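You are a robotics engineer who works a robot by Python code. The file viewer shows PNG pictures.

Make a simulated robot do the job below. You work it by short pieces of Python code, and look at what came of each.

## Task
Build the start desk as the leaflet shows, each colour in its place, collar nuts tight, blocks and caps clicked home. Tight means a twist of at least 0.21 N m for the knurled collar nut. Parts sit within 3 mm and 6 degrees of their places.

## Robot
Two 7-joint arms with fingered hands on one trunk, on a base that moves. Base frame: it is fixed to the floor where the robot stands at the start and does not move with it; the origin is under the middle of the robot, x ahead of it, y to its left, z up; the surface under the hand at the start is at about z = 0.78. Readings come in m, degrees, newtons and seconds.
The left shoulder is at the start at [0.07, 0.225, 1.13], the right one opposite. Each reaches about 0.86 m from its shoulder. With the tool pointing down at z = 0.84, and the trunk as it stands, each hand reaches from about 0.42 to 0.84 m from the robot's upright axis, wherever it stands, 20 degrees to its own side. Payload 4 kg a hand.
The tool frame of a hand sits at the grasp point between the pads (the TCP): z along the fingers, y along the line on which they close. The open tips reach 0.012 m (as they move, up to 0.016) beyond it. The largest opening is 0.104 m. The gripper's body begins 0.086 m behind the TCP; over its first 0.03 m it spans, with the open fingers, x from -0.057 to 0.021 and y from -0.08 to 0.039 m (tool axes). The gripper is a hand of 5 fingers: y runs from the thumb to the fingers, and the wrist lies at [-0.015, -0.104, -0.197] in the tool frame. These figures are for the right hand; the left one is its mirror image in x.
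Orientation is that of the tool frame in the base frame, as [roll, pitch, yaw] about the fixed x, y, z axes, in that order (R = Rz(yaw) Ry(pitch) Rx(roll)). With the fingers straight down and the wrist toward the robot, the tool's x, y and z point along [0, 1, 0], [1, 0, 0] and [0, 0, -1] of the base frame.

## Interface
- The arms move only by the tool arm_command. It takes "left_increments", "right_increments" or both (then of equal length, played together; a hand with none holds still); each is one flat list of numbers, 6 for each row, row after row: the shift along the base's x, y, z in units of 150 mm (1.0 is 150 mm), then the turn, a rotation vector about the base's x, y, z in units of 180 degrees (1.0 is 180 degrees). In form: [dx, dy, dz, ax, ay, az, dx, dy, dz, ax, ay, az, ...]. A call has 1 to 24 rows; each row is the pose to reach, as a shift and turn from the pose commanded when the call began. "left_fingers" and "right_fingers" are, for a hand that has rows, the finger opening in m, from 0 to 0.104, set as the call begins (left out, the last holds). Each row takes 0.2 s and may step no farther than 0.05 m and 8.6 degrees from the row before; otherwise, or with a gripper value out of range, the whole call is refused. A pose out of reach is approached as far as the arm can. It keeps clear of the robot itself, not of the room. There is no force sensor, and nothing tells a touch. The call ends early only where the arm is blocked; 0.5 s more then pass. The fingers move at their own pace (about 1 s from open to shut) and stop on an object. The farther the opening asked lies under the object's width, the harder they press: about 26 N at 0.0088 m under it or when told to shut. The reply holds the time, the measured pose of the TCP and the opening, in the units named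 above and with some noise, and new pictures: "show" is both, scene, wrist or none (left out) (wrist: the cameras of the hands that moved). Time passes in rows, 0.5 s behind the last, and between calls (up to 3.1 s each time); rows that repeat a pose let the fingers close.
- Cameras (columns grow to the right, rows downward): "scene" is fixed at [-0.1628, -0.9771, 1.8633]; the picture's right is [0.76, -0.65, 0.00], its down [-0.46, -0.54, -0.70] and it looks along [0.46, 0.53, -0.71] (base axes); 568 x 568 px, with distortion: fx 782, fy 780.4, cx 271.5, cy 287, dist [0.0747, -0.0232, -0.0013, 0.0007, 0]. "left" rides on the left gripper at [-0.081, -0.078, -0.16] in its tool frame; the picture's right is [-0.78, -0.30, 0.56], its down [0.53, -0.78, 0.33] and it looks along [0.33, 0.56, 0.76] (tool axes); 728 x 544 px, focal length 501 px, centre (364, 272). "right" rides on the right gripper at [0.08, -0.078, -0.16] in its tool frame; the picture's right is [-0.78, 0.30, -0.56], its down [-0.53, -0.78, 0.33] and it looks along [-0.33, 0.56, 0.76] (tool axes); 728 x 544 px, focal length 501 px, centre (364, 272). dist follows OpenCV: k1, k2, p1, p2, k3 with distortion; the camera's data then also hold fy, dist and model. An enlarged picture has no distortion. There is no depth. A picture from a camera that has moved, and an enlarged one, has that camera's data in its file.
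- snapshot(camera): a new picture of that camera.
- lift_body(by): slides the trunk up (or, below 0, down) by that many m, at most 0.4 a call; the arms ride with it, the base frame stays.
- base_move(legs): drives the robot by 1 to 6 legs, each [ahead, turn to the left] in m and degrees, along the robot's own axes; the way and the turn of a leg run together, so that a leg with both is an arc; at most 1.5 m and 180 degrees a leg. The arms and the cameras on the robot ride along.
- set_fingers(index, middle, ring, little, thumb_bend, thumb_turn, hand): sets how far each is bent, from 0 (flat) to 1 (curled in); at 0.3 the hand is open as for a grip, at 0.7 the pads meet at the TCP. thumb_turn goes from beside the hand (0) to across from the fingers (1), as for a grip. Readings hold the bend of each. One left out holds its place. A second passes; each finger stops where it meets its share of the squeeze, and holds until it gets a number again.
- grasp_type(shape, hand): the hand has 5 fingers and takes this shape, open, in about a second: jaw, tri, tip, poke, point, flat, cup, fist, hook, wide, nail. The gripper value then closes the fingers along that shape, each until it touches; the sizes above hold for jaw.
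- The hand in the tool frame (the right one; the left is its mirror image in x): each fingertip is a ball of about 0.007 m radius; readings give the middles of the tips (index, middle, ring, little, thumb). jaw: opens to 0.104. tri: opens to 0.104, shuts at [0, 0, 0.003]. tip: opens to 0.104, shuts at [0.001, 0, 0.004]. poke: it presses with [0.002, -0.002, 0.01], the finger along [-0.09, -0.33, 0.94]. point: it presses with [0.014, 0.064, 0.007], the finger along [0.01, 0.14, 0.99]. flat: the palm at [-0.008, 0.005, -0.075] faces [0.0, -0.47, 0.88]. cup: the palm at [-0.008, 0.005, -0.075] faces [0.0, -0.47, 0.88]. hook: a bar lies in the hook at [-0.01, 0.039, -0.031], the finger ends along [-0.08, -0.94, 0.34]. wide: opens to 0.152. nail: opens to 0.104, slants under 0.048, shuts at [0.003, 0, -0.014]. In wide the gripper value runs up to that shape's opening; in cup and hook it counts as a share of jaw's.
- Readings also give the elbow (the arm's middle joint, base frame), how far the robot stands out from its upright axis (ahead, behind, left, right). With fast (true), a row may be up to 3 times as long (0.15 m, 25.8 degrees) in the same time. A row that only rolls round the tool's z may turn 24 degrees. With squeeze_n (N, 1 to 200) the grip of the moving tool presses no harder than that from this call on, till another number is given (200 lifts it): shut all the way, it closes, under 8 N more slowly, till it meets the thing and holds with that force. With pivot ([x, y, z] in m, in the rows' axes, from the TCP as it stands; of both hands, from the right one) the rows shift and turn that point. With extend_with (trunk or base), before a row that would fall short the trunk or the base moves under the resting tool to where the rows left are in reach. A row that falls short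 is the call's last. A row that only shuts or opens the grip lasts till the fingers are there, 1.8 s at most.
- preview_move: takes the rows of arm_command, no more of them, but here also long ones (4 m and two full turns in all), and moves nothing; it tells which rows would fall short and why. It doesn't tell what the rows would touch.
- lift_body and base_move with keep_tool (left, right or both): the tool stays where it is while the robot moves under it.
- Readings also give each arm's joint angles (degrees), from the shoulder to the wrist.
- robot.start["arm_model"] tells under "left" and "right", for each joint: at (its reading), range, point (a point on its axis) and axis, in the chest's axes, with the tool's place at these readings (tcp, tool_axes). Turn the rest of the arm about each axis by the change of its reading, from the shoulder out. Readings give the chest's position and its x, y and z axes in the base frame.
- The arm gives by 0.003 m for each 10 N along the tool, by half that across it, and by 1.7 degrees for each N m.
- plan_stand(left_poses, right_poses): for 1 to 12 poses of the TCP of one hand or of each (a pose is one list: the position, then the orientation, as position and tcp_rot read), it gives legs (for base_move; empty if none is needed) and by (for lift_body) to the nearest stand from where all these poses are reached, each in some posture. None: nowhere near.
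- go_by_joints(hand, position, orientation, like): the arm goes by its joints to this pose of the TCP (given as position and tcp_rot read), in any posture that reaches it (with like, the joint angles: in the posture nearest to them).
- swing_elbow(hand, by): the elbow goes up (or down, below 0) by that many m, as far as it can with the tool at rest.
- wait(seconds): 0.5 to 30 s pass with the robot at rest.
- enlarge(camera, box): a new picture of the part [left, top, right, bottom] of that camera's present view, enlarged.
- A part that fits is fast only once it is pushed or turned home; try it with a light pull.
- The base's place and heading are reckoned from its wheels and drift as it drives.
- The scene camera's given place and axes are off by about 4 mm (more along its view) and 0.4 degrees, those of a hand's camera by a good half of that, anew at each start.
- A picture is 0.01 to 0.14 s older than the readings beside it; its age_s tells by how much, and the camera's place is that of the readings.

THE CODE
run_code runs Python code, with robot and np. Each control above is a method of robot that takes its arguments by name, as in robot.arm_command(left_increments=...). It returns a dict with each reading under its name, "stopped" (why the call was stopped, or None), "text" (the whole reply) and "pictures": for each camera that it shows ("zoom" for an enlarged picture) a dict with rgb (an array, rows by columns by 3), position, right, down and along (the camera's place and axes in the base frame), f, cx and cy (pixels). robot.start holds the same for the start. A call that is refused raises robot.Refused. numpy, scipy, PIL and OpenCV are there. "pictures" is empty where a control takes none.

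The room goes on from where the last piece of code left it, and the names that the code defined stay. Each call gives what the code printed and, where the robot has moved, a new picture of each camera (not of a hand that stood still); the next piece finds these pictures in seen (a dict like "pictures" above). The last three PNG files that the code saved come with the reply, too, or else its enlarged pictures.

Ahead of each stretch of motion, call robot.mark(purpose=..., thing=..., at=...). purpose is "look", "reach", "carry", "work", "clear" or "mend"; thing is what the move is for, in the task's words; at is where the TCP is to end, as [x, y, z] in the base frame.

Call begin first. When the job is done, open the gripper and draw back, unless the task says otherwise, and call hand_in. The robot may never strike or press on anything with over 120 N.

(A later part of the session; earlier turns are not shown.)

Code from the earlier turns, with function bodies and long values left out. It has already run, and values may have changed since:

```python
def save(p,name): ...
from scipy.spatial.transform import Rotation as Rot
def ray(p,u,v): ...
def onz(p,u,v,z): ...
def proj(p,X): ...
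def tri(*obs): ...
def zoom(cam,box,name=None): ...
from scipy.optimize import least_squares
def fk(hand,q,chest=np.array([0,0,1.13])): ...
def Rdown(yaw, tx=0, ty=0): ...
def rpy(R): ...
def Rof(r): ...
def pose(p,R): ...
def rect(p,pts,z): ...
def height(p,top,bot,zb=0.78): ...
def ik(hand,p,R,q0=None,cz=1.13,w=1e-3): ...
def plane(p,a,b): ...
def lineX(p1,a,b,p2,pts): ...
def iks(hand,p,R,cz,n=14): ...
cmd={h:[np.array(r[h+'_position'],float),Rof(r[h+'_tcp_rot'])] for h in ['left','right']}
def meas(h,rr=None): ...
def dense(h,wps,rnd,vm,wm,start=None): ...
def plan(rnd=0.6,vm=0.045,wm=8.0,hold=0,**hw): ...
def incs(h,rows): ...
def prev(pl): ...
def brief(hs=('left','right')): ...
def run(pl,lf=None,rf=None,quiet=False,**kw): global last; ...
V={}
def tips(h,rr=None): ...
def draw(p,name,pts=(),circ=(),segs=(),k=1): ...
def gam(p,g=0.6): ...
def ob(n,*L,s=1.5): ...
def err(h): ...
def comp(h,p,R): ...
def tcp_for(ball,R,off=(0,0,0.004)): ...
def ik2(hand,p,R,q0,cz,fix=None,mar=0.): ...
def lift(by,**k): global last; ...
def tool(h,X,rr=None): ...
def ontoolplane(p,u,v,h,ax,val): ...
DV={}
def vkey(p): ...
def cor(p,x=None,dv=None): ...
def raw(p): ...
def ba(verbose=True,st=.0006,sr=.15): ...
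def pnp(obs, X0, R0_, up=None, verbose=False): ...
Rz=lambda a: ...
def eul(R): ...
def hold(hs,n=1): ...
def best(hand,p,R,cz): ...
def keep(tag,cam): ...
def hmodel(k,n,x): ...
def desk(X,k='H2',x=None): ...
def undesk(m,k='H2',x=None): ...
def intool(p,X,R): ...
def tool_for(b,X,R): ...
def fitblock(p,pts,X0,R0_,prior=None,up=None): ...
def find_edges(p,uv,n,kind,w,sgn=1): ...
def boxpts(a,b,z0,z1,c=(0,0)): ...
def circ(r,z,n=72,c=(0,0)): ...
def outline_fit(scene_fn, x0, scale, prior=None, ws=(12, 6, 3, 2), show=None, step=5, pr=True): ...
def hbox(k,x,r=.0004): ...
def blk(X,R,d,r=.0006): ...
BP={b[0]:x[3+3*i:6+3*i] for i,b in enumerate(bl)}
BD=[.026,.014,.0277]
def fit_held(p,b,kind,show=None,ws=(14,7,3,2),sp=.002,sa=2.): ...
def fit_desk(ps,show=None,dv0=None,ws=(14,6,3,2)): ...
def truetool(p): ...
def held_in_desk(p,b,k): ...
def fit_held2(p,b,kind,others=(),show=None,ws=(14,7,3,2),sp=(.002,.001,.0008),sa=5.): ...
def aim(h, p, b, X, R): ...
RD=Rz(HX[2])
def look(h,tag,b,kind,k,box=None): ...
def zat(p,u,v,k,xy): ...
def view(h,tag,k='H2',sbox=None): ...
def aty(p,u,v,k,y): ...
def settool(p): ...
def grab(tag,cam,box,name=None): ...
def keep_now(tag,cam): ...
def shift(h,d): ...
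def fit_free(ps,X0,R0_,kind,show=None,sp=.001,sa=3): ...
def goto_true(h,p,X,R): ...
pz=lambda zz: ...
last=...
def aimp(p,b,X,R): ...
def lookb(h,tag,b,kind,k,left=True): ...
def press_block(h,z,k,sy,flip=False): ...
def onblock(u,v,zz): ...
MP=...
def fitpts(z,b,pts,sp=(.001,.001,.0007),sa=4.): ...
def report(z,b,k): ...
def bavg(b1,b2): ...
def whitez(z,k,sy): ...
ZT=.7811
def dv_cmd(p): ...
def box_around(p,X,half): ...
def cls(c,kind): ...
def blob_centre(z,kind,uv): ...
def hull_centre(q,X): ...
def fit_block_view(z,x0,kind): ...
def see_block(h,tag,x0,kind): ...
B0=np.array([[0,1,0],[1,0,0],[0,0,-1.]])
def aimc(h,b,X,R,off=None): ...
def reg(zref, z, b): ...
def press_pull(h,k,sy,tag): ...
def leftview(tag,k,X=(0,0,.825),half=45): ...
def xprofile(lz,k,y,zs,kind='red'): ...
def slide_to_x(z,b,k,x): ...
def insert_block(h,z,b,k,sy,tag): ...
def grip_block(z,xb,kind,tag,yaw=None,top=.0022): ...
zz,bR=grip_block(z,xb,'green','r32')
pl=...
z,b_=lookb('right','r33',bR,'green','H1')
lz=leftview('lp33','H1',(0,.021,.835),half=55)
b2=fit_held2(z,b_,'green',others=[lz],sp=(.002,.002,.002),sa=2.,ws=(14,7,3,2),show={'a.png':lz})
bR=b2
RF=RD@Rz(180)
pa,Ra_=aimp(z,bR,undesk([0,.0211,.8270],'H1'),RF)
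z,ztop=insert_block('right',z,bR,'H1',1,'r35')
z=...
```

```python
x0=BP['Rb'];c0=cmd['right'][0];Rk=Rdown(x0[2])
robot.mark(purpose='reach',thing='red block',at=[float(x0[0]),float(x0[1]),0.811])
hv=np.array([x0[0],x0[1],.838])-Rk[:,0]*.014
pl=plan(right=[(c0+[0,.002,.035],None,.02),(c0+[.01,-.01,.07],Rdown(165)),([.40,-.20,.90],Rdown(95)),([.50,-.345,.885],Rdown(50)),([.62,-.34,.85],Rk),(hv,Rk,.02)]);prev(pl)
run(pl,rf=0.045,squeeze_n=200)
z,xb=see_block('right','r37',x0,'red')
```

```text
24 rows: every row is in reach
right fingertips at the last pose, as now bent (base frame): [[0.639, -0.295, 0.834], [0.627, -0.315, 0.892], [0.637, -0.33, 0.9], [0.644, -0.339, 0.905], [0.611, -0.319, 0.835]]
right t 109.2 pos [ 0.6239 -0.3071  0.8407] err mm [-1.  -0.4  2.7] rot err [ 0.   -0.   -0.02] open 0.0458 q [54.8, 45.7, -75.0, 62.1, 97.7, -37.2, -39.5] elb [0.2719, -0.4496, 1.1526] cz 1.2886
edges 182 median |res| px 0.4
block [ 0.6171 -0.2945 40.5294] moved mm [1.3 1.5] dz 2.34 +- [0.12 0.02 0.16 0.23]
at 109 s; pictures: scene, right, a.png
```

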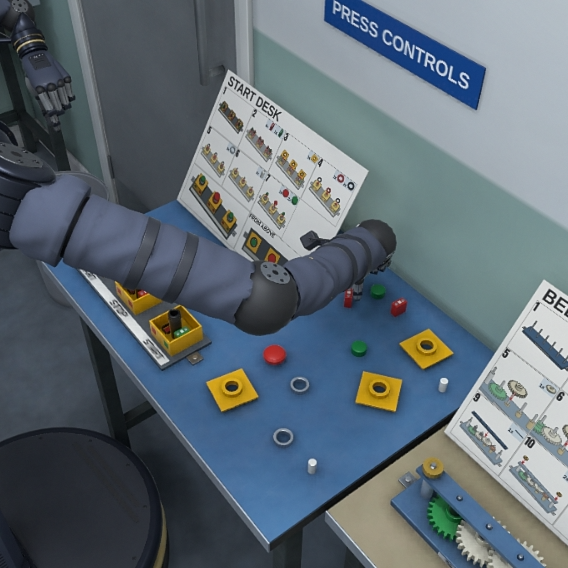

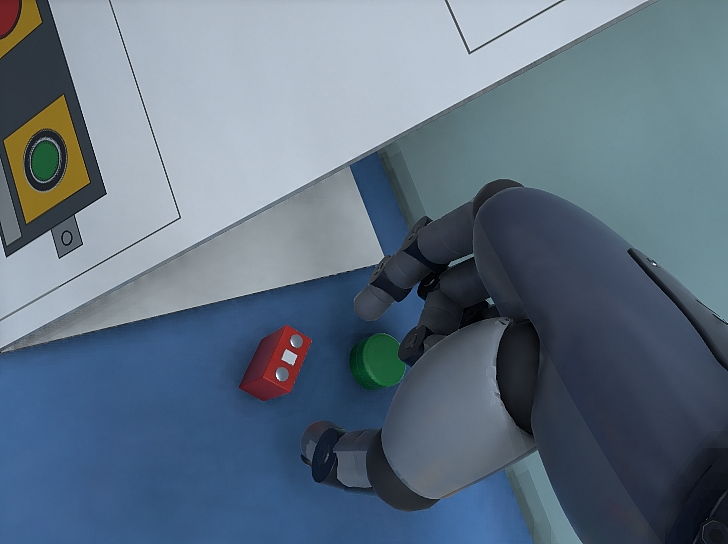

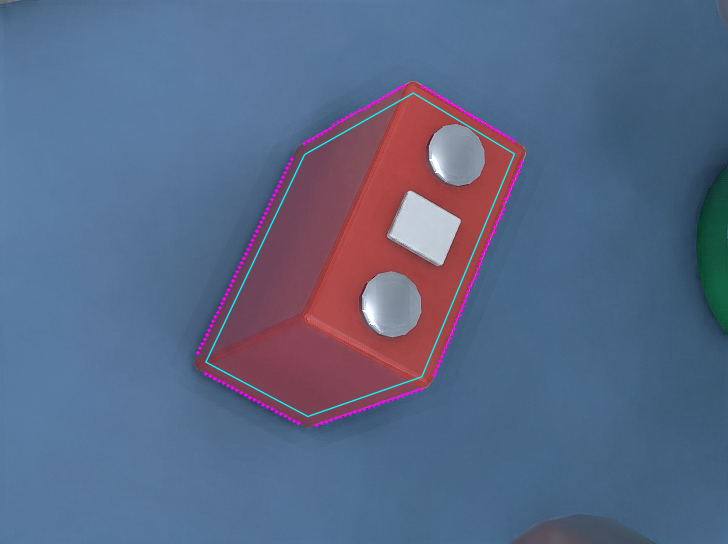

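```python
def grip_block(z,xb,kind,tag,yaw=None,top=.0023):
    h=z['cam'];Rt=Rdown(xb[2] if yaw is None else yaw);X=np.array([xb[0],xb[1],ZT+BD[2]])
    pa,Ra_=goto_true(h,z,X-Rt@[-.0002,-.0003,top],Rt)
    run(plan(**{h:[(pa+[0,0,.012],Ra_,.015),(pa,Ra_,.012)]},rnd=.3),quiet=True)
    z1=grab(tag+'o',h,[270,300,400,430]);x1=fit_block_view(z1,xb,kind);P,Rr=truetool(z1);t=(np.array([x1[0],x1[1],X[2]])-P)@Rr;print('before closing, in tool',(t*1000).round(2))
    if not .0012<t[2]<.0036:
        d=t[2]-top;run({h:[(cmd[h][0]-[0,0,d],cmd[h][1])]},quiet=True);print('trimmed',d)
        z1=grab(tag+'o2',h,[270,300,400,430]);x1=fit_block_view(z1,xb,kind);P,Rr=truetool(z1);t=(np.array([x1[0],x1[1],X[2]])-P)@Rr;print('before closing, in tool',(t*1000).round(2))
    run(hold([h],1),**{h[0]+'f':0.},squeeze_n=20)
    zz=grab(tag,h,[278,300,408,420]);print(last[h+'_fingertips'][0],last[h+'_fingertips'][4])
    DV[vkey(zz)]=dv_cmd(zz);b0=(t,B0)
    b=fit_held2(zz,b0,kind,sp=(.003,.003,.0001),sa=2.,ws=(30,15,7,3,2),show={'a.png':zz});print(eul(Rdown(0)@b[1]));return zz,b
zz,bR=grip_block(z,xb,'red','r38')
pa,Ra_=aimc('right',bR,undesk([0,.0215,.8285],'H3'),RF,off=np.array([.001,-.002,-.0008]))
c0=cmd['right'][0]
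pl=plan(right=[(c0+[0,0,.012]-Rk[:,0]*.004,None,.015),([.60,-.34,.85],Rk,.035),([.47,-.33,.88],Rdown(75)),([.36,-.17,.905],Rdown(155)),(pa+RD@[.002,.006,.07],Ra_),(pa+RD@[0,.001,.028],Ra_,.025)],rnd=.55);prev(pl)
```

```text
edges 190 median |res| px 0.24
block [ 0.6169 -0.2947 40.3319] moved mm [-0.2 -0.2] dz 0.44 +- [0.11 0.02 0.15 0.18]
before closing, in tool [-0.23 -0.55  0.4 ]
trimmed -0.0019010560876472206
edges 187 median |res| px 0.22
block [ 0.6168 -0.2952 40.3517] moved mm [-0.3 -0.7] dz 1.59 +- [0.11 0.02 0.16 0.18]
before closing, in tool [-0.5  -0.99  3.45]
right t 112.4 pos [ 0.6182 -0.2931  0.8112] err mm [ 0.5  0.9 -0.2] rot err [ 0.14 -0.07 -0.02] open 0.0244 q [52.1, 43.7, -74.9, 60.8, 96.6, -34.5, -39.8] elb [0.2715, -0.4363, 1.1382] cz 1.2886
[0.0004, 0.0168, 0.0032] [0.0002, -0.0186, 0.0019]
edges 128 median |res| px 0.19
held shift mm [-0.75  1.46 -0.01] [ 0.5  1.  -0.3] +- [0.07 0.16 0.1 ] [0.1 0.4 0.2] at [-1.25  0.47  3.44]
[ 0.5  1.  -0.3]
23 rows: every row is in reach
right fingertips at the last pose, as now bent (base frame): [[0.302, -0.132, 0.858], [0.324, -0.126, 0.911], [0.328, -0.109, 0.919], [0.33, -0.099, 0.925], [0.337, -0.134, 0.859]]
at 112 s; pictures: scene, right, a.png
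```

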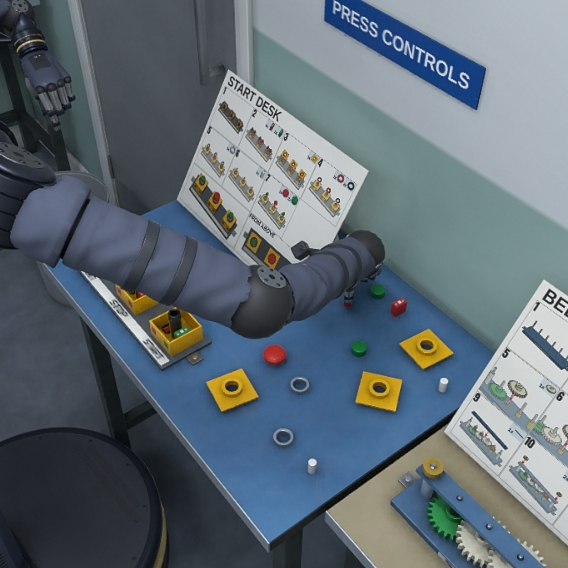

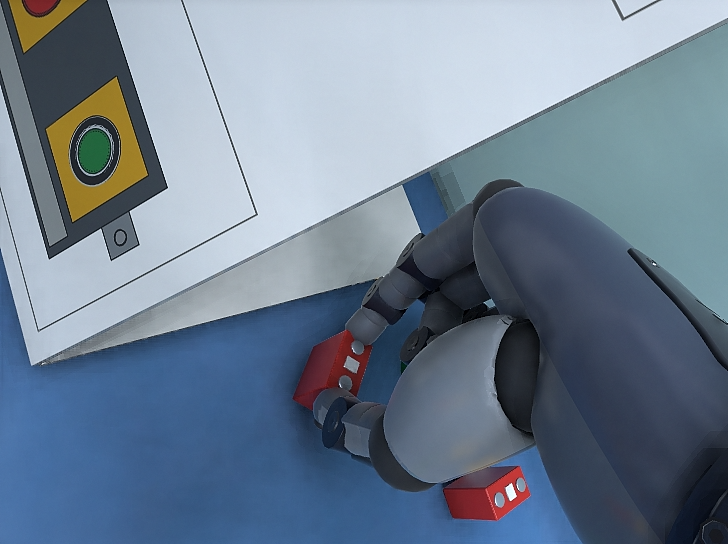

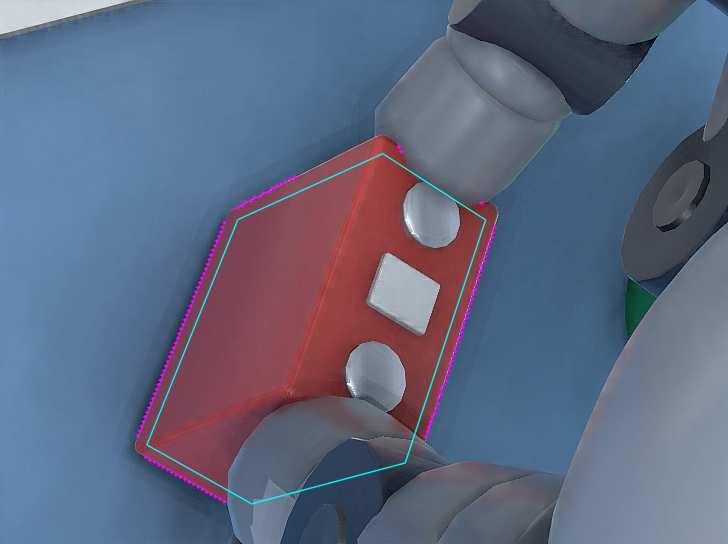

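```python
robot.mark(purpose='carry',thing='red block to the right START housing, left socket',at=[0.319,-0.135,0.822])
bR=fit_held2(zz,(np.array([-.0005,.0005,.0027]),B0),'red',sp=(.003,.003,.0003),sa=2.,ws=(20,10,5,3,2))
run(pl)
z,b_=lookb('right','r39',bR,'red','H3');reg(zz,z,bR)
lz=leftview('lp39','H3',(0,.021,.835),half=45)
b2=fit_held2(z,b_,'red',others=[lz],sp=(.002,.002,.002),sa=2.,ws=(14,7,3,2),show={'b.png':lz,'a.png':z});report(z,b2,'H3')
xs,f,xc=xprofile(lz,'H3',.027,np.arange(.836,.846,.001),'red')
```

```text
edges 143 median |res| px 0.35
held shift mm [-0.07  0.52 -0.44] [ 0.   3.4 -1.2] +- [0.15 0.24 0.26] [0.1 0.5 0.3] at [-0.57  1.02  2.26]
right t 117.5 pos [ 0.3199 -0.1328  0.8609] err mm [1.2 0.4 0.2] rot err [-0.03  0.01 -0.03] open 0.0221 q [54.6, 35.5, -86.8, 101.1, 93.8, -91.7, -111.9] elb [0.298, -0.4001, 1.1269] cz 1.2888
edges 314 median |res| px 0.15
view error mm [ 0.86 -1.7  -1.1 ] [ 0.02  0.   -0.04] +- [0.27 0.1  0.17]
tcp in desk [  1.7  20.6 860.5] tips [array([-15.1,  19.3, 856.5]), array([ 18. ,  20.1, 857.9])]
edges 91 median |res| px 0.24
held shift mm [0.95 0.07 0.02] [-0.  -0.7  2.1] +- [0.14 0.23 0.25] [0.2 0.5 0.4] at [0.39 1.09 2.28]
top [  0.63  21.16 858.21] bottom [  1.89  21.42 830.54] [ -0.6   2.6 178.9]
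top [  0.56  20.2  858.18] bottom [  1.47  20.51 830.5 ] [  -0.6    1.9 -179. ]
true-cmd [ 2.09 -2.73 -0.26]
shift in pinch px [(-7, -8, 0.91), (-5, -7, 0.68)]
edges 371 median |res| px 0.18
view error mm [ 0.11 -1.34 -1.51] [ 0.19  0.15 -0.06] +- [0.31 0.3  0.46]
edges 128 median |res| px 0.32
held shift mm [-1.4  -0.37  1.89] [ 4.4 -2.6  1.4] +- [0.08 0.13 0.12] [0.2 0.4 0.3] at [-1.02  0.72  4.17]
top [  0.9   21.62 856.31] bottom [  0.64  19.73 828.67] [   3.9   -0.7 -177.7]
ends [-12.05  13.45] centre 0.7 len 25.5
at 118 s; pictures: scene, right, b.png, a.png
```

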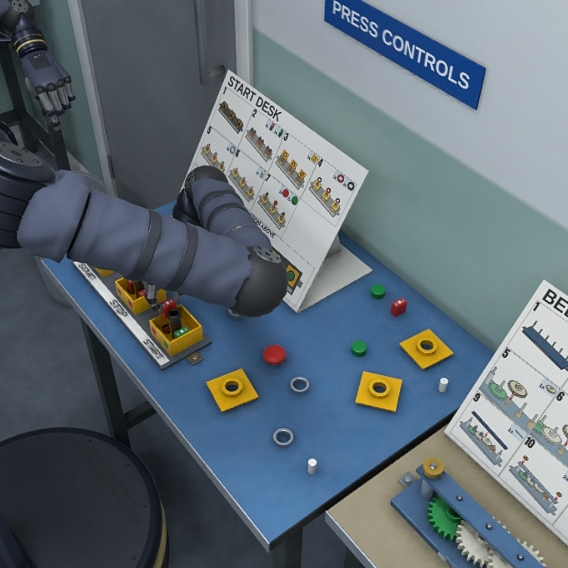

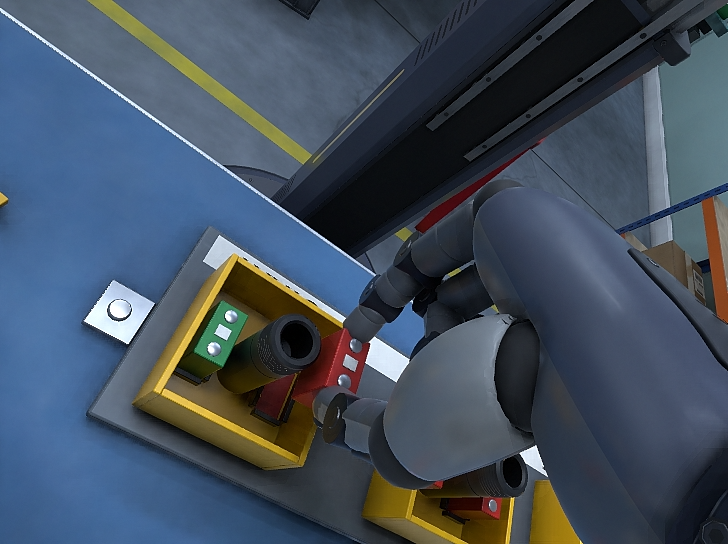

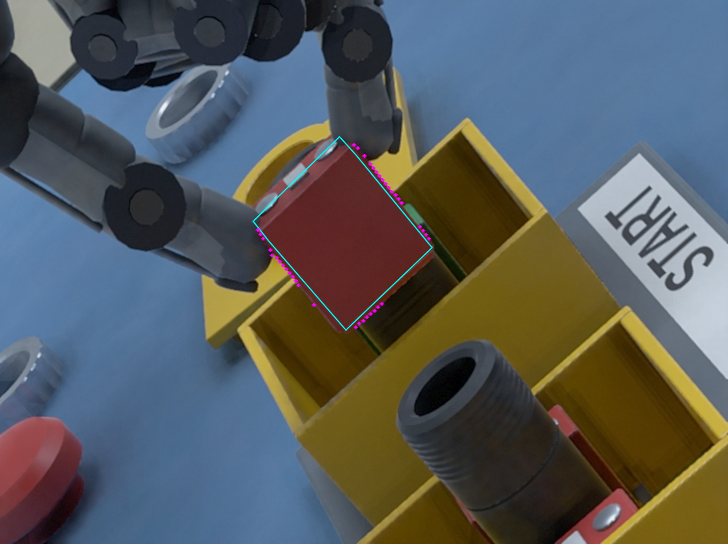

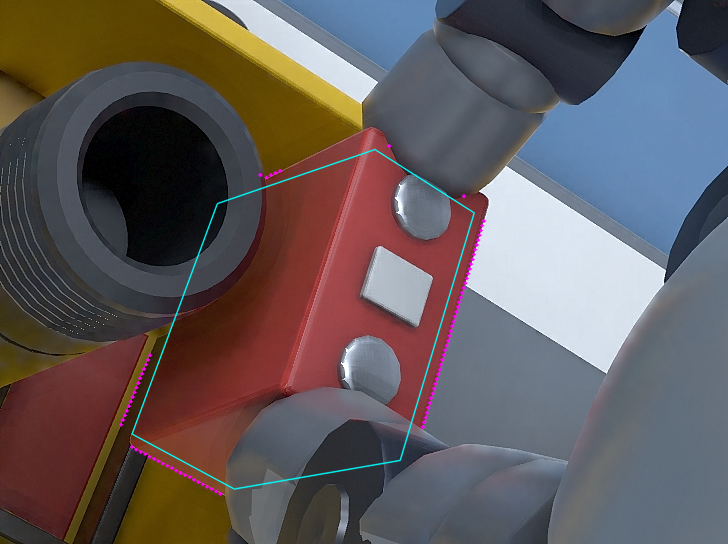

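```python
lz2=grab('lp39z','left',box_around(V['lp39F'],undesk([0,.024,.845],'H3'),24));save(gam(lz2,.6),'a.png');save(gam(z,.6),'b.png')
```

```text
at 118 s; pictures: a.png, b.png
```

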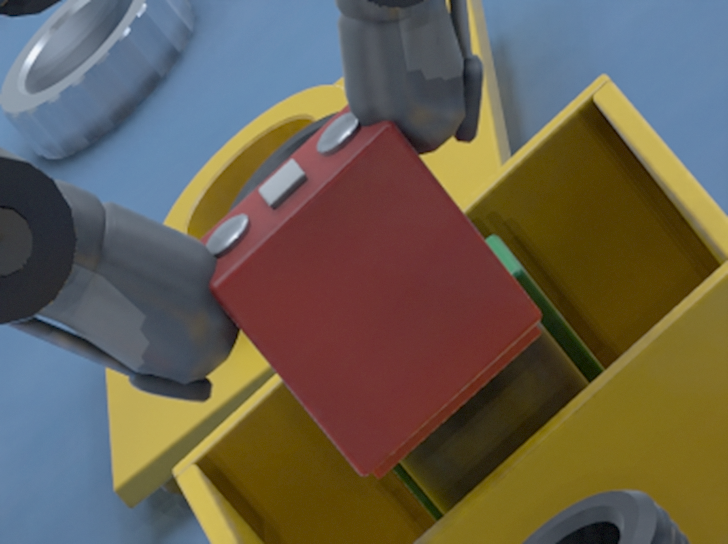

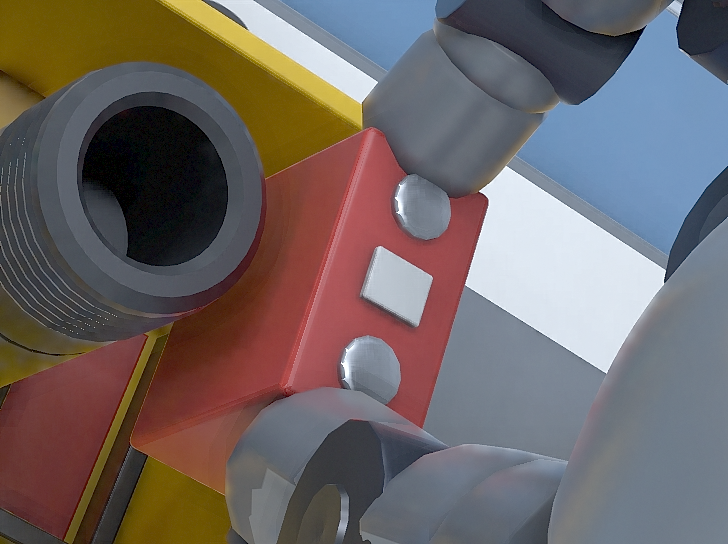

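```python
def fitpts2(z,b,pts,lz,lpts,sp=.003,sa=5.):
    P,Rt=truetool(z);q=cor(z);ql=cor(lz)
    def f(x):
        t=b[0]+x[:3];R=b[1]@Rot.from_rotvec(x[3:]).as_matrix();W=lambda m:P+Rt@(t+R@np.array(m))
        return np.r_[np.concatenate([(proj(q,W(MP[k]))[0]-uv)/1.5 for k,uv in pts.items()]+[(proj(ql,W(m))[0]-uv)/2 for m,uv in lpts]),x[:3]/sp,x[3:]/np.radians(sa)]
    s=least_squares(f,np.zeros(6),x_scale=[1e-3]*3+[1e-2]*3);x=s.x;print('res',(s.fun[:-6]*1.5).round(1),'at',((b[0]+x[:3])*1000).round(2))
    return b[0]+x[:3],b[1]@Rot.from_rotvec(x[3:]).as_matrix()
bR=fitpts2(z,b_,dict(pp=(373,126),pm=(488,198),mp=(284,388),mpb=(129,441),w1=(380,245),w2=(433,276),w3=(419,327),w4=(363,294)),lz2,[((-.0128,-.0066,-.0004),(210,288)),((.0128,-.0066,-.0004),(390,121)),((-.0128,-.0067,-.0274),(363,476)),((.0128,-.0067,-.0274),(542,317)),((0,0,.0012),(282,182))])
report(z,bR,'H3')
pa,Ra_=aimp(z,bR,undesk([0,.0211,.8275],'H3'),RF)
run(plan(right=[(pa+[0,0,.018],Ra_,.012),(pa,Ra_,.012)],rnd=.3))
z=view('right','r40','H3');report(z,bR,'H3');reg(V['r39'],z,bR);print('true-cmd',((truetool(z)[0]-cmd['right'][0])*1000).round(2))
z,ztop=insert_block('right',z,bR,'H3',1,'r41')
if ztop<.8215: save(gam(z,.6),'c.png');z=press_pull('right','H3',1,'r42')
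```

```text
res [ 1.2  0.8  0.5  0.3  2.3  1.   1.1 -1.5 -2.  -0.2 -1.3  0.  -1.  -1.4 -0.8  1.1 -0.3  0.1  1.5  1.8  0.1  0.6  0.4  0.8 -2.2 -3.7] at [0.03 1.19 3.23]
top [  0.44  20.56 857.25] bottom [  0.88  20.95 829.55] [  -0.8    0.9 -179.6]
right t 118.8 pos [ 0.3195 -0.1327  0.8307] err mm [ 1.2 -0.1 -0.3] rot err [-0.08 -0.38  0.01] open 0.0222 q [52.3, 33.6, -88.0, 96.3, 91.9, -90.3, -114.0] elb [0.3004, -0.3871, 1.1158] cz 1.2888
edges 330 median |res| px 0.27
view error mm [ 2.36 -2.39 -0.89] [ 0.02  0.04 -0.1 ] +- [0.14 0.09 0.13]
tcp in desk [  1.2  21.2 830.5] tips [array([-15.6,  19.9, 826.7]), array([ 18.2,  17.9, 827. ])]
top [ -0.11  21.14 827.28] bottom [ -0.06  21.14 799.58] [  -0.     0.1 -180. ]
shift in pinch px [(-10, -5, 0.7), (-16, -9, 0.85)]
true-cmd [ 1.98 -2.68 -0.48]
right t 120.0 pos [ 0.3188 -0.1325  0.825 ] err mm [0.4 0.1 2. ] rot err [ 0.16  0.16 -0.06] open 0.0222 q [51.7, 32.9, -88.2, 94.4, 91.9, -90.2, -115.3] elb [0.2942, -0.3855, 1.1124] cz 1.2888
edges 328 median |res| px 0.15
view error mm [ 0.6  -3.55 -1.66] [-0.08  0.05 -0.04] +- [0.11 0.09 0.13]
tcp in desk [  1.3  21.  822.8] tips [array([-15.5,  19.8, 819.3]), array([ 18.4,  19.8, 819.8])]
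top [  0.01  20.96 819.65] bottom [ -0.24  20.91 791.95] [   0.1   -0.5 -180. ]
white top centre expected (seated, +3mm) [array([398., 285.]), array([417., 276.])]
true-cmd [ 2.   -2.81 -0.14]
right t 120.7 pos [ 0.3191 -0.133   0.8208] err mm [ 0.7 -0.4  7.8] rot err [-0.15  0.08  0.24] open 0.0218 q [51.5, 32.6, -88.2, 93.7, 91.7, -90.2, -115.7] elb [0.2967, -0.3842, 1.1103] cz 1.2894
edges 329 median |res| px 0.15
view error mm [ 1.36 -0.9   0.86] [-0.02  0.03 -0.  ] +- [0.11 0.09 0.13]
tcp in desk [  1.5  20.9 820.8] tips [array([-15.7,  20.6, 818.7]), array([ 19.1,  20.1, 818.1])]
white top centre expected (seated, +3mm) [array([413., 278.]), array([433., 269.])]
true-cmd [ 2.22 -2.97  7.84]
right t 122.7 pos [ 0.3177 -0.1319  0.8257] err mm [-0.7  0.7 -1.3] rot err [-0.05  0.07 -0.06] open 0.0225 q [51.6, 33.1, -87.9, 95.1, 91.9, -90.4, -114.7] elb [0.2943, -0.3908, 1.11] cz 1.2887
edges 331 median |res| px 0.15
view error mm [ 1.51 -1.65 -0.29] [-0.06  0.06 -0.05] +- [0.12 0.09 0.13]
tcp in desk [ -0.1  20.9 825.3] tips [array([-17.9,  21.1, 821.8]), array([ 19.7,  21.2, 821.7])]
white top centre expected (seated, +3mm) [array([379., 306.]), array([398., 298.])]
true-cmd [ 0.59 -2.85 -1.72]
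at 123 s; pictures: scene, right, c.png, b.png, a.png
```

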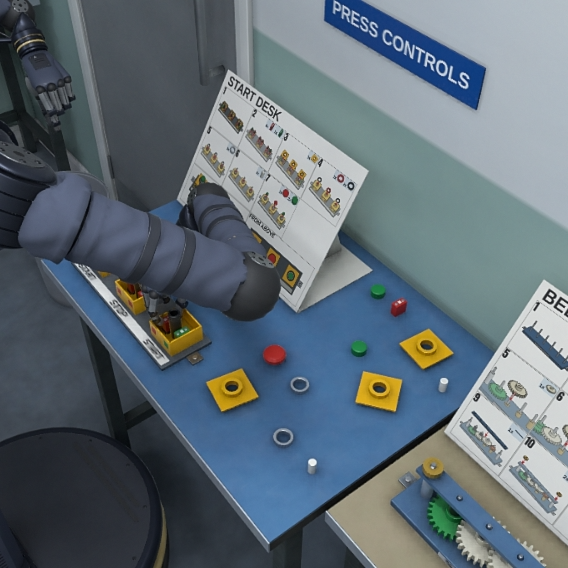

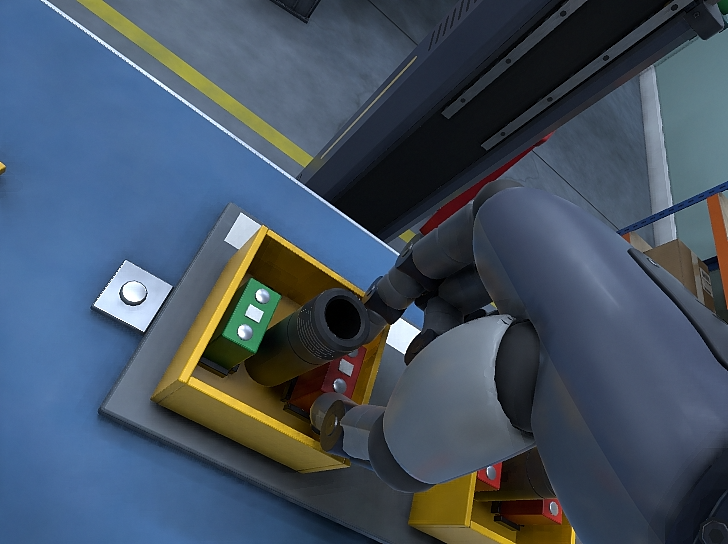

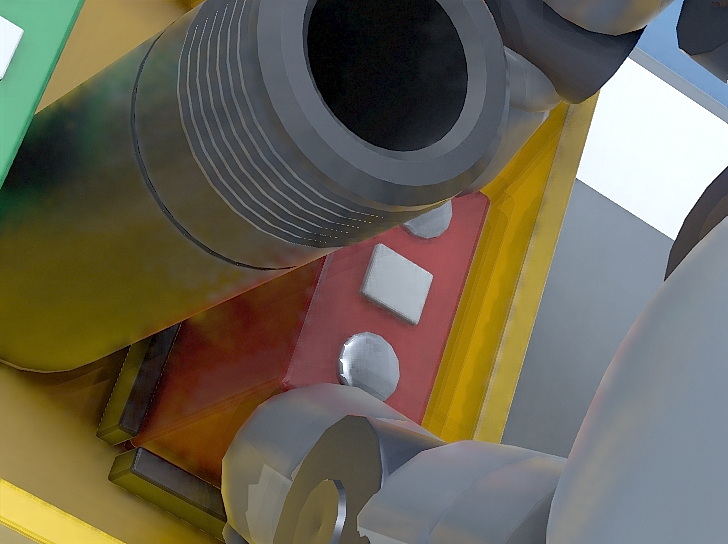

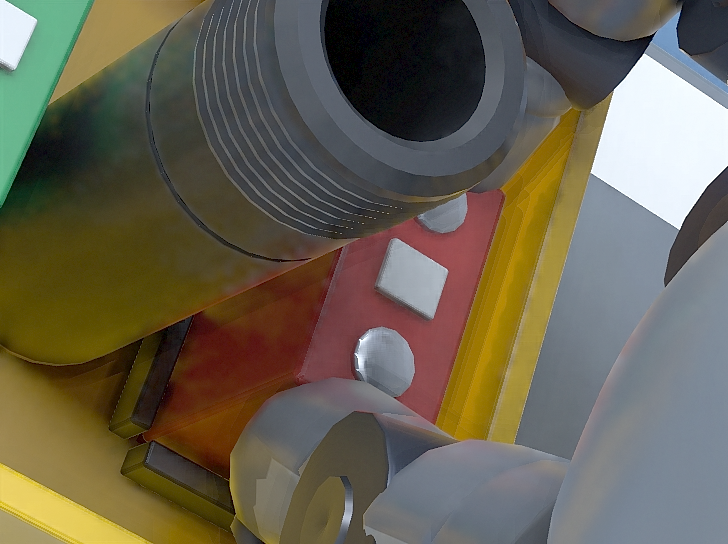

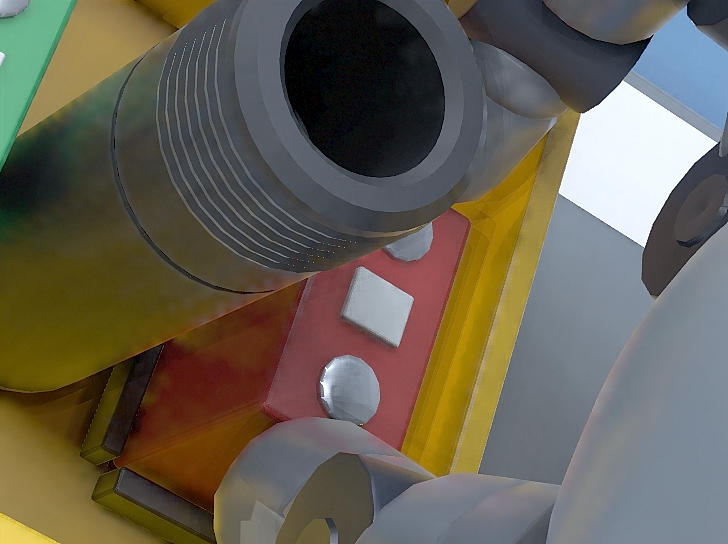

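```python
x0=BP['Rc'];c0=cmd['right'][0];Rk=Rdown(x0[2])
robot.mark(purpose='reach',thing='red block',at=[float(x0[0]),float(x0[1]),0.811])
hv=np.array([x0[0],x0[1],.836])
pl=plan(right=[(c0+[0,.002,.035],Rdown(170),.02),(c0+[.02,-.02,.07],Rdown(150)),([.43,-.31,.895],Rdown(85)),([.57,-.39,.875],Rdown(20)),(hv,Rk)],wm=8.4);prev(pl)
run(pl,rf=0.045,squeeze_n=200)
z,xb=see_block('right','r43',x0,'red')
grab('r43cap','right',[0,60,260,300]);0
```

```text
24 rows: right hand would fall short: row 24 (row 24: the arm is stretched; short by 0.014 m and 301.0 degrees; another posture of the arm reaches the last pose; with extend_with the robot looks for a place from which the rows are in reach)
right fingertips at the last pose, as now bent (base frame): [[0.687, -0.377, 0.832], [0.665, -0.383, 0.89], [0.66, -0.399, 0.898], [0.658, -0.411, 0.903], [0.649, -0.373, 0.833]]
right t 128.0 pos [ 0.6689 -0.3738  0.836 ] err mm [0.2 1.3 0. ] rot err [ 0.    0.   -0.14] open 0.0457 q [53.2, 43.0, -71.2, 59.5, 49.0, -37.6, 35.4] elb [0.2771, -0.4345, 1.1406] cz 1.2904
edges 181 median |res| px 0.37
block [ 0.6694 -0.3751 -5.9478] moved mm [0.7 0. ] dz 1.44 +- [0.08 0.1  0.15 0.22]
at 128 s; pictures: scene, right, a.png
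```

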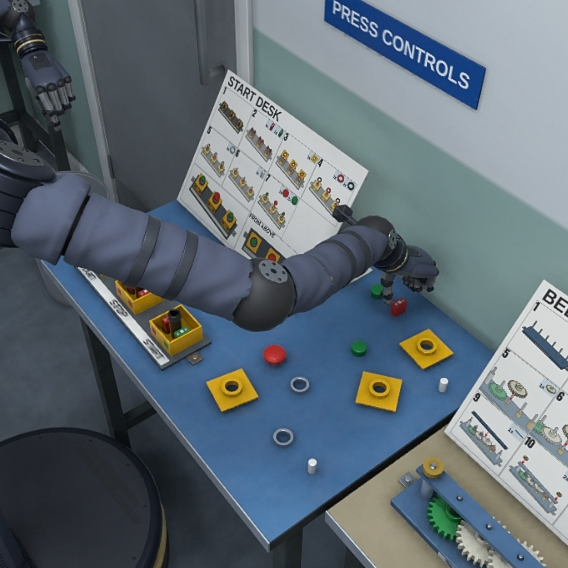

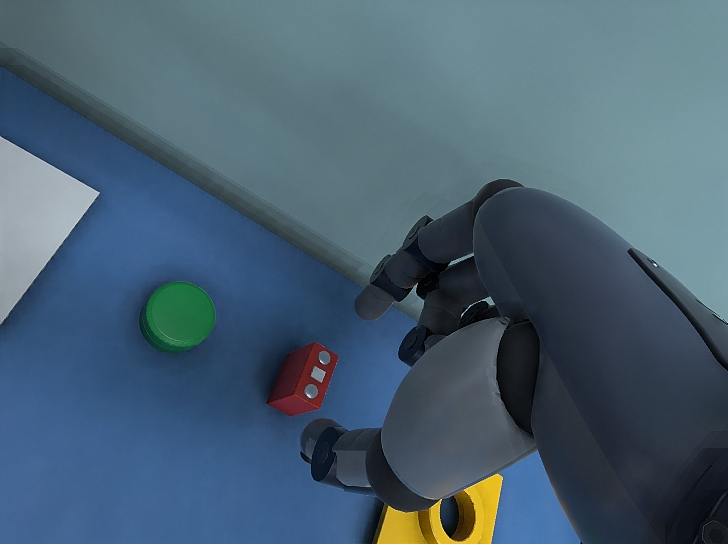

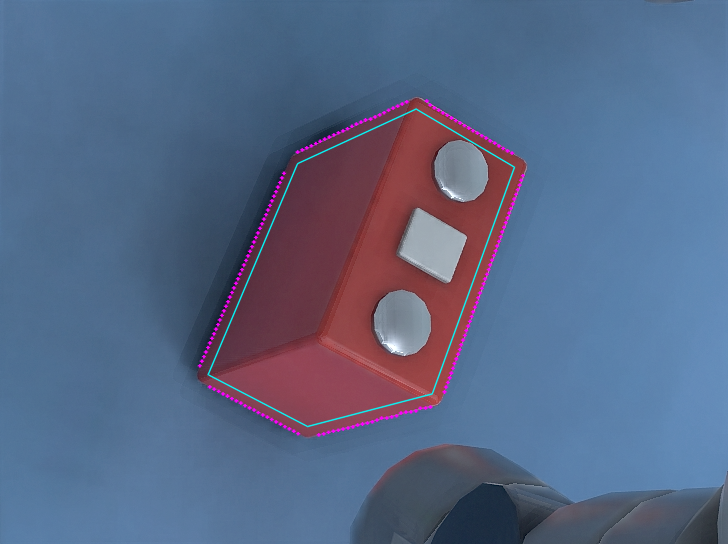

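```python
def incs(h,rows):
    p0,R0_=cmd[h];o=[];pv=np.zeros(3)
    for p,R in rows:
        v=Rot.from_matrix(R@R0_.T).as_rotvec();n=np.linalg.norm(v)
        if n>1e-6:
            v2=v*(1-2*np.pi/n)
            if np.linalg.norm(v2-pv)<np.linalg.norm(v-pv):v=v2
        pv=v;o+=list((p-p0)/0.15)+list(v/np.pi)
    return [float(v) for v in o]
def go(pl,**k):
    n=len(next(iter(pl.values())));kk=max(1,int(np.ceil(n/24)))
    t=robot.preview_move(**{h+'_increments':incs(h,rows[::-1][::kk][::-1]) for h,rows in pl.items()})['text']
    if not t.startswith('every row is in reach'):raise RuntimeError(t)
    return run(pl,**k)
zz,bR=grip_block(z,xb,'red','r44',top=.0022)
pa,Ra_=aimc('right',bR,undesk([0,-.0215,.8285],'H1'),RD,off=np.array([-.0005,-.0015,-.0005]))
c0=cmd['right'][0]
robot.mark(purpose='carry',thing='red block to the left START housing, right socket',at=[0.333,0.072,0.822])
pl=plan(right=[(c0+[-.005,-.003,.035],None,.025),([.55,-.385,.86],Rdown(5)),([.42,-.27,.895],Rdown(10)),([.36,-.05,.905],Rdown(0)),(pa+RD@[.002,-.006,.07],Ra_),(pa+RD@[0,-.001,.028],Ra_,.025)],rnd=.55)
go(pl)
z,b_=lookb('right','r45',bR,'red','H1');reg(zz,z,bR)
lz=leftview('lp45','H1',(0,-.021,.845),half=35);save(gam(lz,.6),'b.png');save(gam(z,.6),'c.png')
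```

```text
edges 188 median |res| px 0.35
block [ 0.6685 -0.3753 -6.1899] moved mm [-0.9 -0.2] dz 0.52 +- [0.07 0.1  0.16 0.18]
before closing, in tool [-0.47 -1.14  1.29]
right t 130.9 pos [ 0.6717 -0.3744  0.8107] err mm [1.5 0.3 0.4] rot err [-0.04  0.02  0.05] open 0.0264 q [53.1, 40.2, -73.8, 53.6, 51.4, -33.1, 32.8] elb [0.2876, -0.4221, 1.1351] cz 1.2886
[0.0164, 0.0135, 0.0023] [-0.0077, -0.0126, 0.0001]
edges 8 median |res| px 0.21
held shift mm [-2.01  0.71 -0.  ] [-0.1 -0.2 -0.2] +- [0.14 0.41 0.1 ] [0.7 1.1 1.5] at [-2.47 -0.43  1.28]
[-0.1 -0.2 -0.2]
right t 135.1 pos [0.3361 0.0731 0.8576] err mm [ 2.3 -1.5 -0.7] rot err [ 0.11 -0.07  0.05] open 0.0193 q [29.8, 6.3, -85.8, 109.0, -6.8, -104.0, 87.2] elb [0.2341, -0.2416, 1.0025] cz 1.289
edges 235 median |res| px 0.16
view error mm [ 1.42 -1.06 -0.46] [-0.09 -0.03  0.01] +- [0.27 0.13 0.19]
tcp in desk [  1.5 -19.7 858.1] tips [array([ 18.9, -19.6, 854.9]), array([-15.3, -19.5, 855. ])]
edges 9 median |res| px 0.85
held shift mm [ 0.03 -0.2   0.04] [-0.2  0.4  0.4] +- [0.48 0.28 0.29] [1.2 1.8 1.5] at [-2.44 -0.63  1.33]
top [  1.11 -22.2  856.79] bottom [  1.11 -22.2  829.09] [ 0. -0.  0.]
top [  0.91 -22.17 856.75] bottom [  0.77 -22.22 829.05] [-0.1  0.3  0.4]
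true-cmd [ 0.63 -1.28 -0.21]
shift in pinch px [(25, -8, 0.12), (-19, -25, 0.17)]
edges 276 median |res| px 0.27
view error mm [-0.05 -1.77 -2.37] [ 0.09  0.09 -0.06] +- [0.25 0.25 0.47]
at 135 s; pictures: scene, right, a.png, b.png, c.png
```

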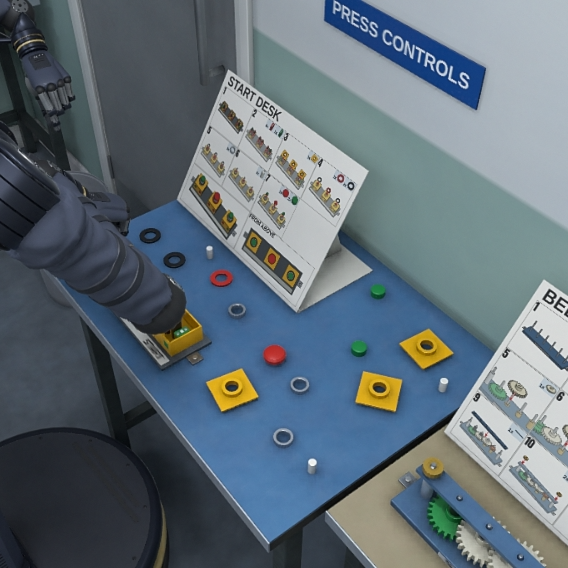

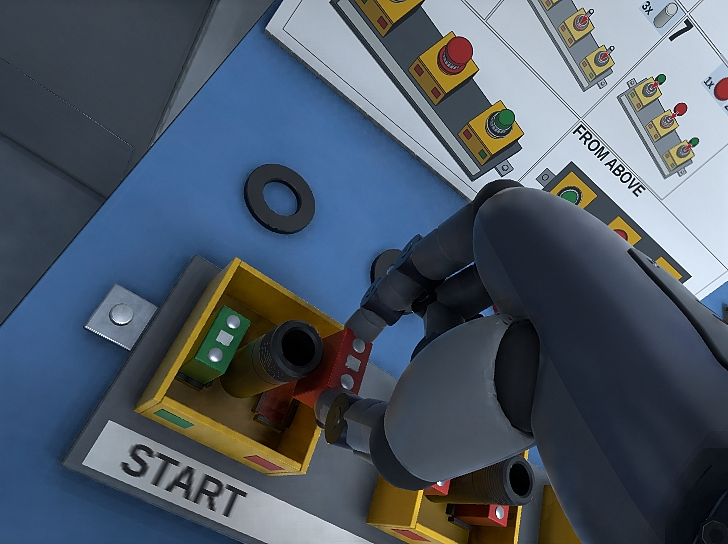

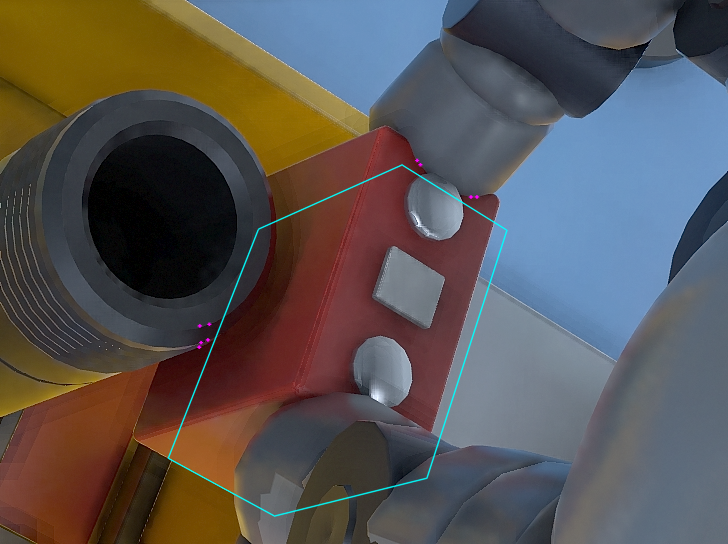

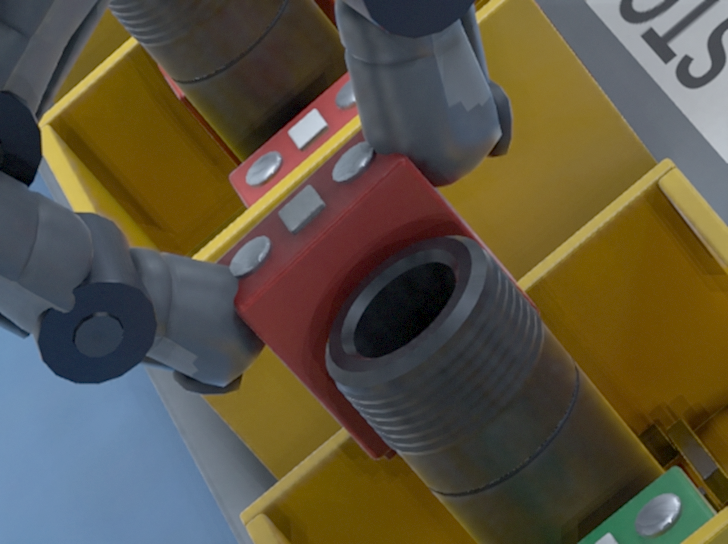

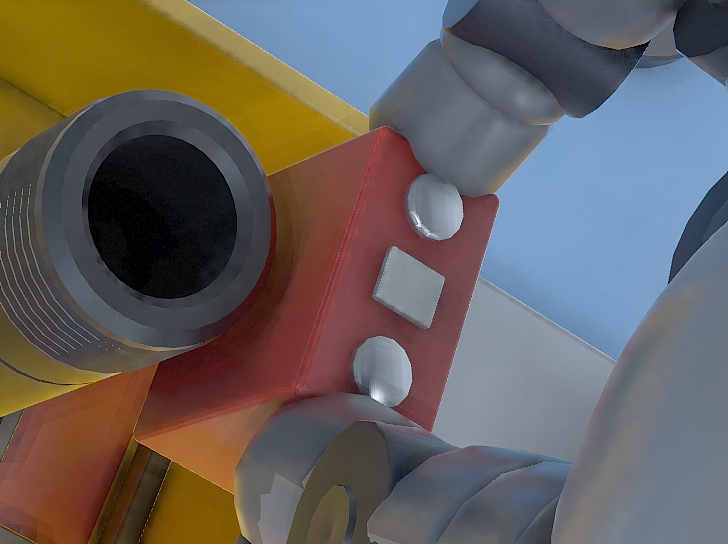

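```python
save(gam(V['r44'],.7),'d.png')
bR=fitpts2(z,(np.array([0,.001,.002]),B0),dict(pp=(385,125),pm=(499,196),mp=(299,393),mpb=(133,436),w1=(394,246),w2=(445,277),w3=(429,329),w4=(376,297)),lz,[((.0128,.0066,-.0004),(235,305)),((-.0128,.0066,-.0004),(404,156)),((.0128,.0067,-.0274),(373,459)),((0,0,.0012),(301,206))])
report(z,bR,'H1')
pa,Ra_=aimp(z,bR,undesk([0,-.0211,.8275],'H1'),RD)
run(plan(right=[(pa+[0,0,.018],Ra_,.012),(pa,Ra_,.012)],rnd=.3))
z=view('right','r46','H1');report(z,bR,'H1');reg(V['r45'],z,bR);print('true-cmd',((truetool(z)[0]-cmd['right'][0])*1000).round(2));save(gam(z,.6),'b.png')
```

```text
res [ 1.6  0.5 -0.2  1.   1.3 -0.1  0.9 -1.8 -2.9  0.1 -1.2  0.2  1.4 -1.4 -0.4  0.5  1.5  2.2  1.6 -0.3  1.4  0.1 -2.5 -3. ] at [-0.35  0.94  1.69]
top [  2.47 -20.07 856.38] bottom [  1.96 -19.02 828.7 ] [2.2 1.  1.4]
right t 136.1 pos [0.3332 0.0729 0.8288] err mm [ 1.9 -0.9 -0.6] rot err [-0.08 -0.22  0.08] open 0.0193 q [28.8, 5.1, -88.6, 103.4, -9.3, -102.6, 89.8] elb [0.2284, -0.2329, 0.9988] cz 1.2892
edges 302 median |res| px 0.23
view error mm [ 0.51 -0.31 -0.27] [ 0.01 -0.1  -0.09] +- [0.14 0.08 0.13]
tcp in desk [ -1.  -19.6 829.4] tips [array([ 16.5, -20.1, 826.7]), array([-17.7, -19.1, 826. ])]
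top [ -0.02 -20.06 827.77] bottom [  0.12 -20.06 800.07] [ 0.  -0.3 -0.1]
shift in pinch px [(0, 0, 0.69), (1, 0, 0.88)]
true-cmd [ 0.67 -0.23  0.05]
at 136 s; pictures: scene, right, d.png, a.png, b.png
```

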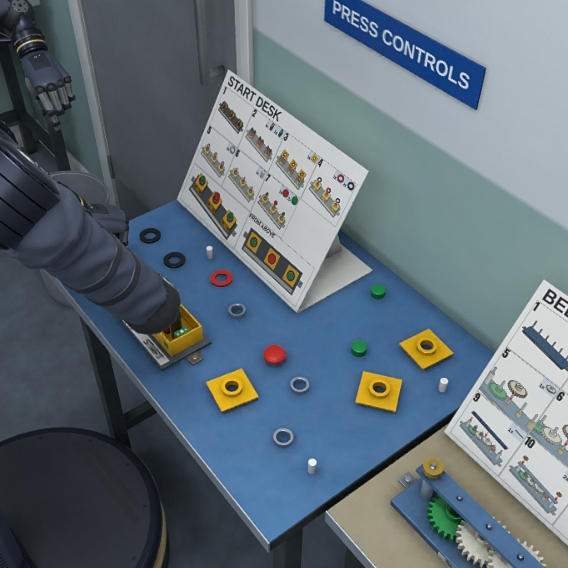

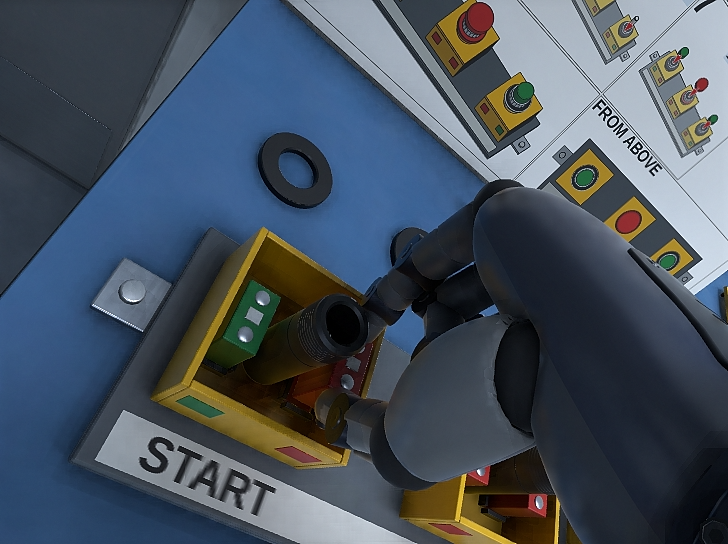

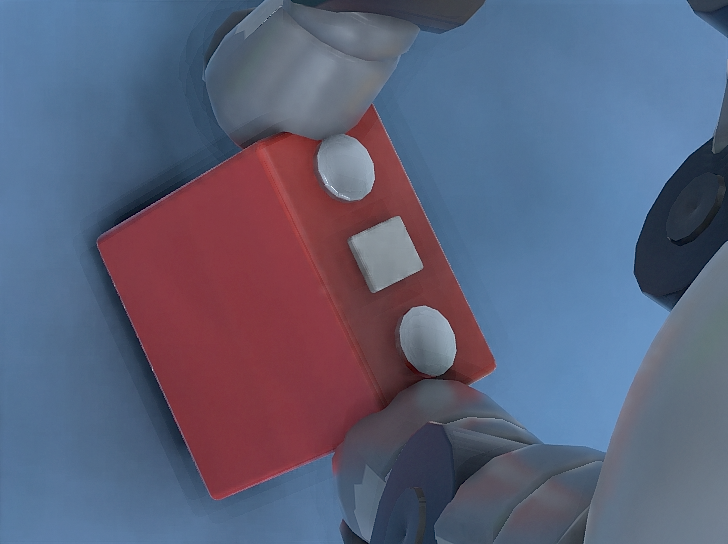

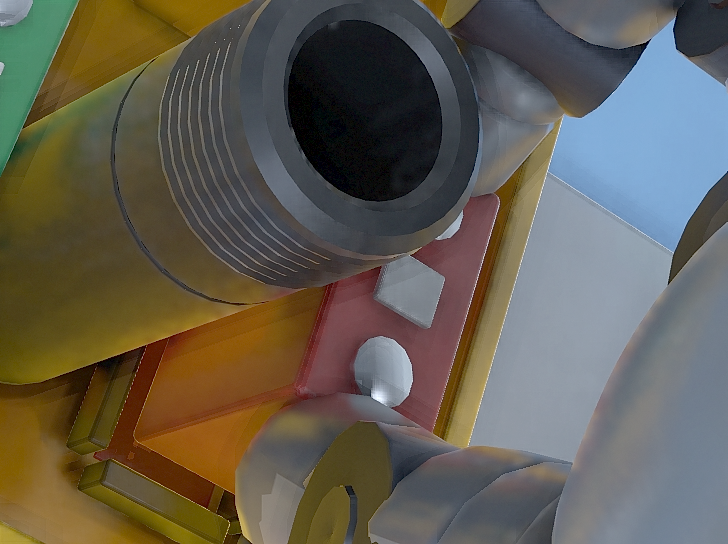

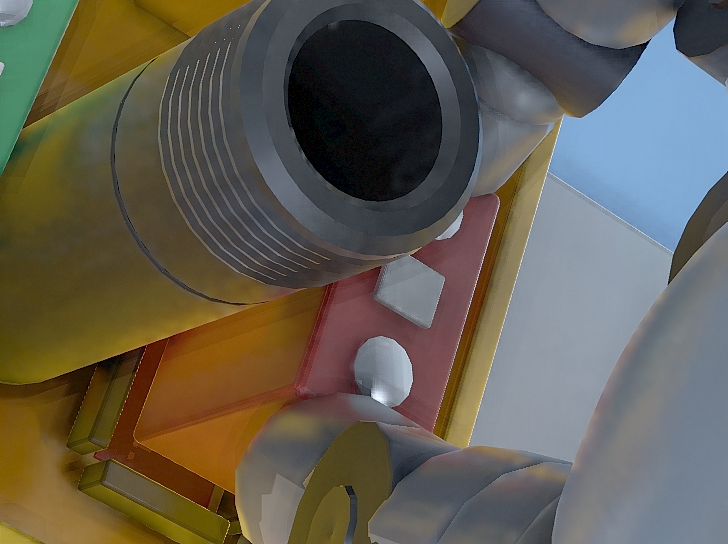

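```python
z,ztop=insert_block('right',z,bR,'H1',-1,'r47')
if ztop<.8215: save(gam(z,.6),'c.png');z=press_pull('right','H1',-1,'r48')
```

```text
right t 137.2 pos [0.3321 0.0734 0.8222] err mm [0.9 0.7 1.3] rot err [ 0.05 -0.23  0.11] open 0.0193 q [28.3, 5.4, -88.5, 102.5, -9.3, -101.4, 90.0] elb [0.226, -0.2359, 0.9984] cz 1.2892
edges 295 median |res| px 0.2
view error mm [ 0.66 -0.51  0.04] [-0.02 -0.06  0.01] +- [0.11 0.09 0.14]
tcp in desk [ -1.5 -20.8 822. ] tips [array([ 15.9, -21.2, 819.1]), array([-18.3, -20.2, 818.7])]
top [ -0.56 -21.2  820.31] bottom [ -0.66 -21.15 792.61] [ 0.1  0.2 -0.1]
white top centre expected (seated, +3mm) [array([406., 281.]), array([426., 274.])]
true-cmd [ 0.11 -0.29  1.06]
right t 138.1 pos [0.3331 0.0738 0.8209] err mm [ 1.9  1.1 10. ] rot err [ 0.34 -0.46 -0.08] open 0.0198 q [28.0, 5.3, -88.6, 101.8, -9.8, -100.7, 90.2] elb [0.2269, -0.2353, 0.9991] cz 1.2889
edges 291 median |res| px 0.18
view error mm [-0.4  -0.8  -0.28] [-0.04 -0.06 -0.13] +- [0.1  0.1  0.14]
tcp in desk [ -1.3 -19.9 819.8] tips [array([ 16.1, -20.4, 817. ]), array([-17.8, -20.1, 817.7])]
white top centre expected (seated, +3mm) [array([428., 282.]), array([449., 275.])]
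true-cmd [0.34 0.56 8.87]
right t 140.1 pos [0.331  0.0728 0.8231] err mm [-0.2  0.1 -1.8] rot err [-0.02  0.08  0.1 ] open 0.0231 q [28.0, 5.4, -88.2, 102.9, -9.5, -101.7, 89.5] elb [0.2261, -0.2374, 0.9964] cz 1.2887
edges 299 median |res| px 0.2
view error mm [-0.03 -0.55 -0.24] [ 0.04 -0.05 -0.1 ] +- [0.12 0.09 0.13]
tcp in desk [ -2.1 -21.4 823.1] tips [array([ 17.9, -20.7, 819.7]), array([-19.7, -21. , 820. ])]
white top centre expected (seated, +3mm) [array([395., 273.]), array([415., 267.])]
true-cmd [-0.54 -0.88 -1.78]
at 140 s; pictures: scene, right, c.png, b.png, a.png
```

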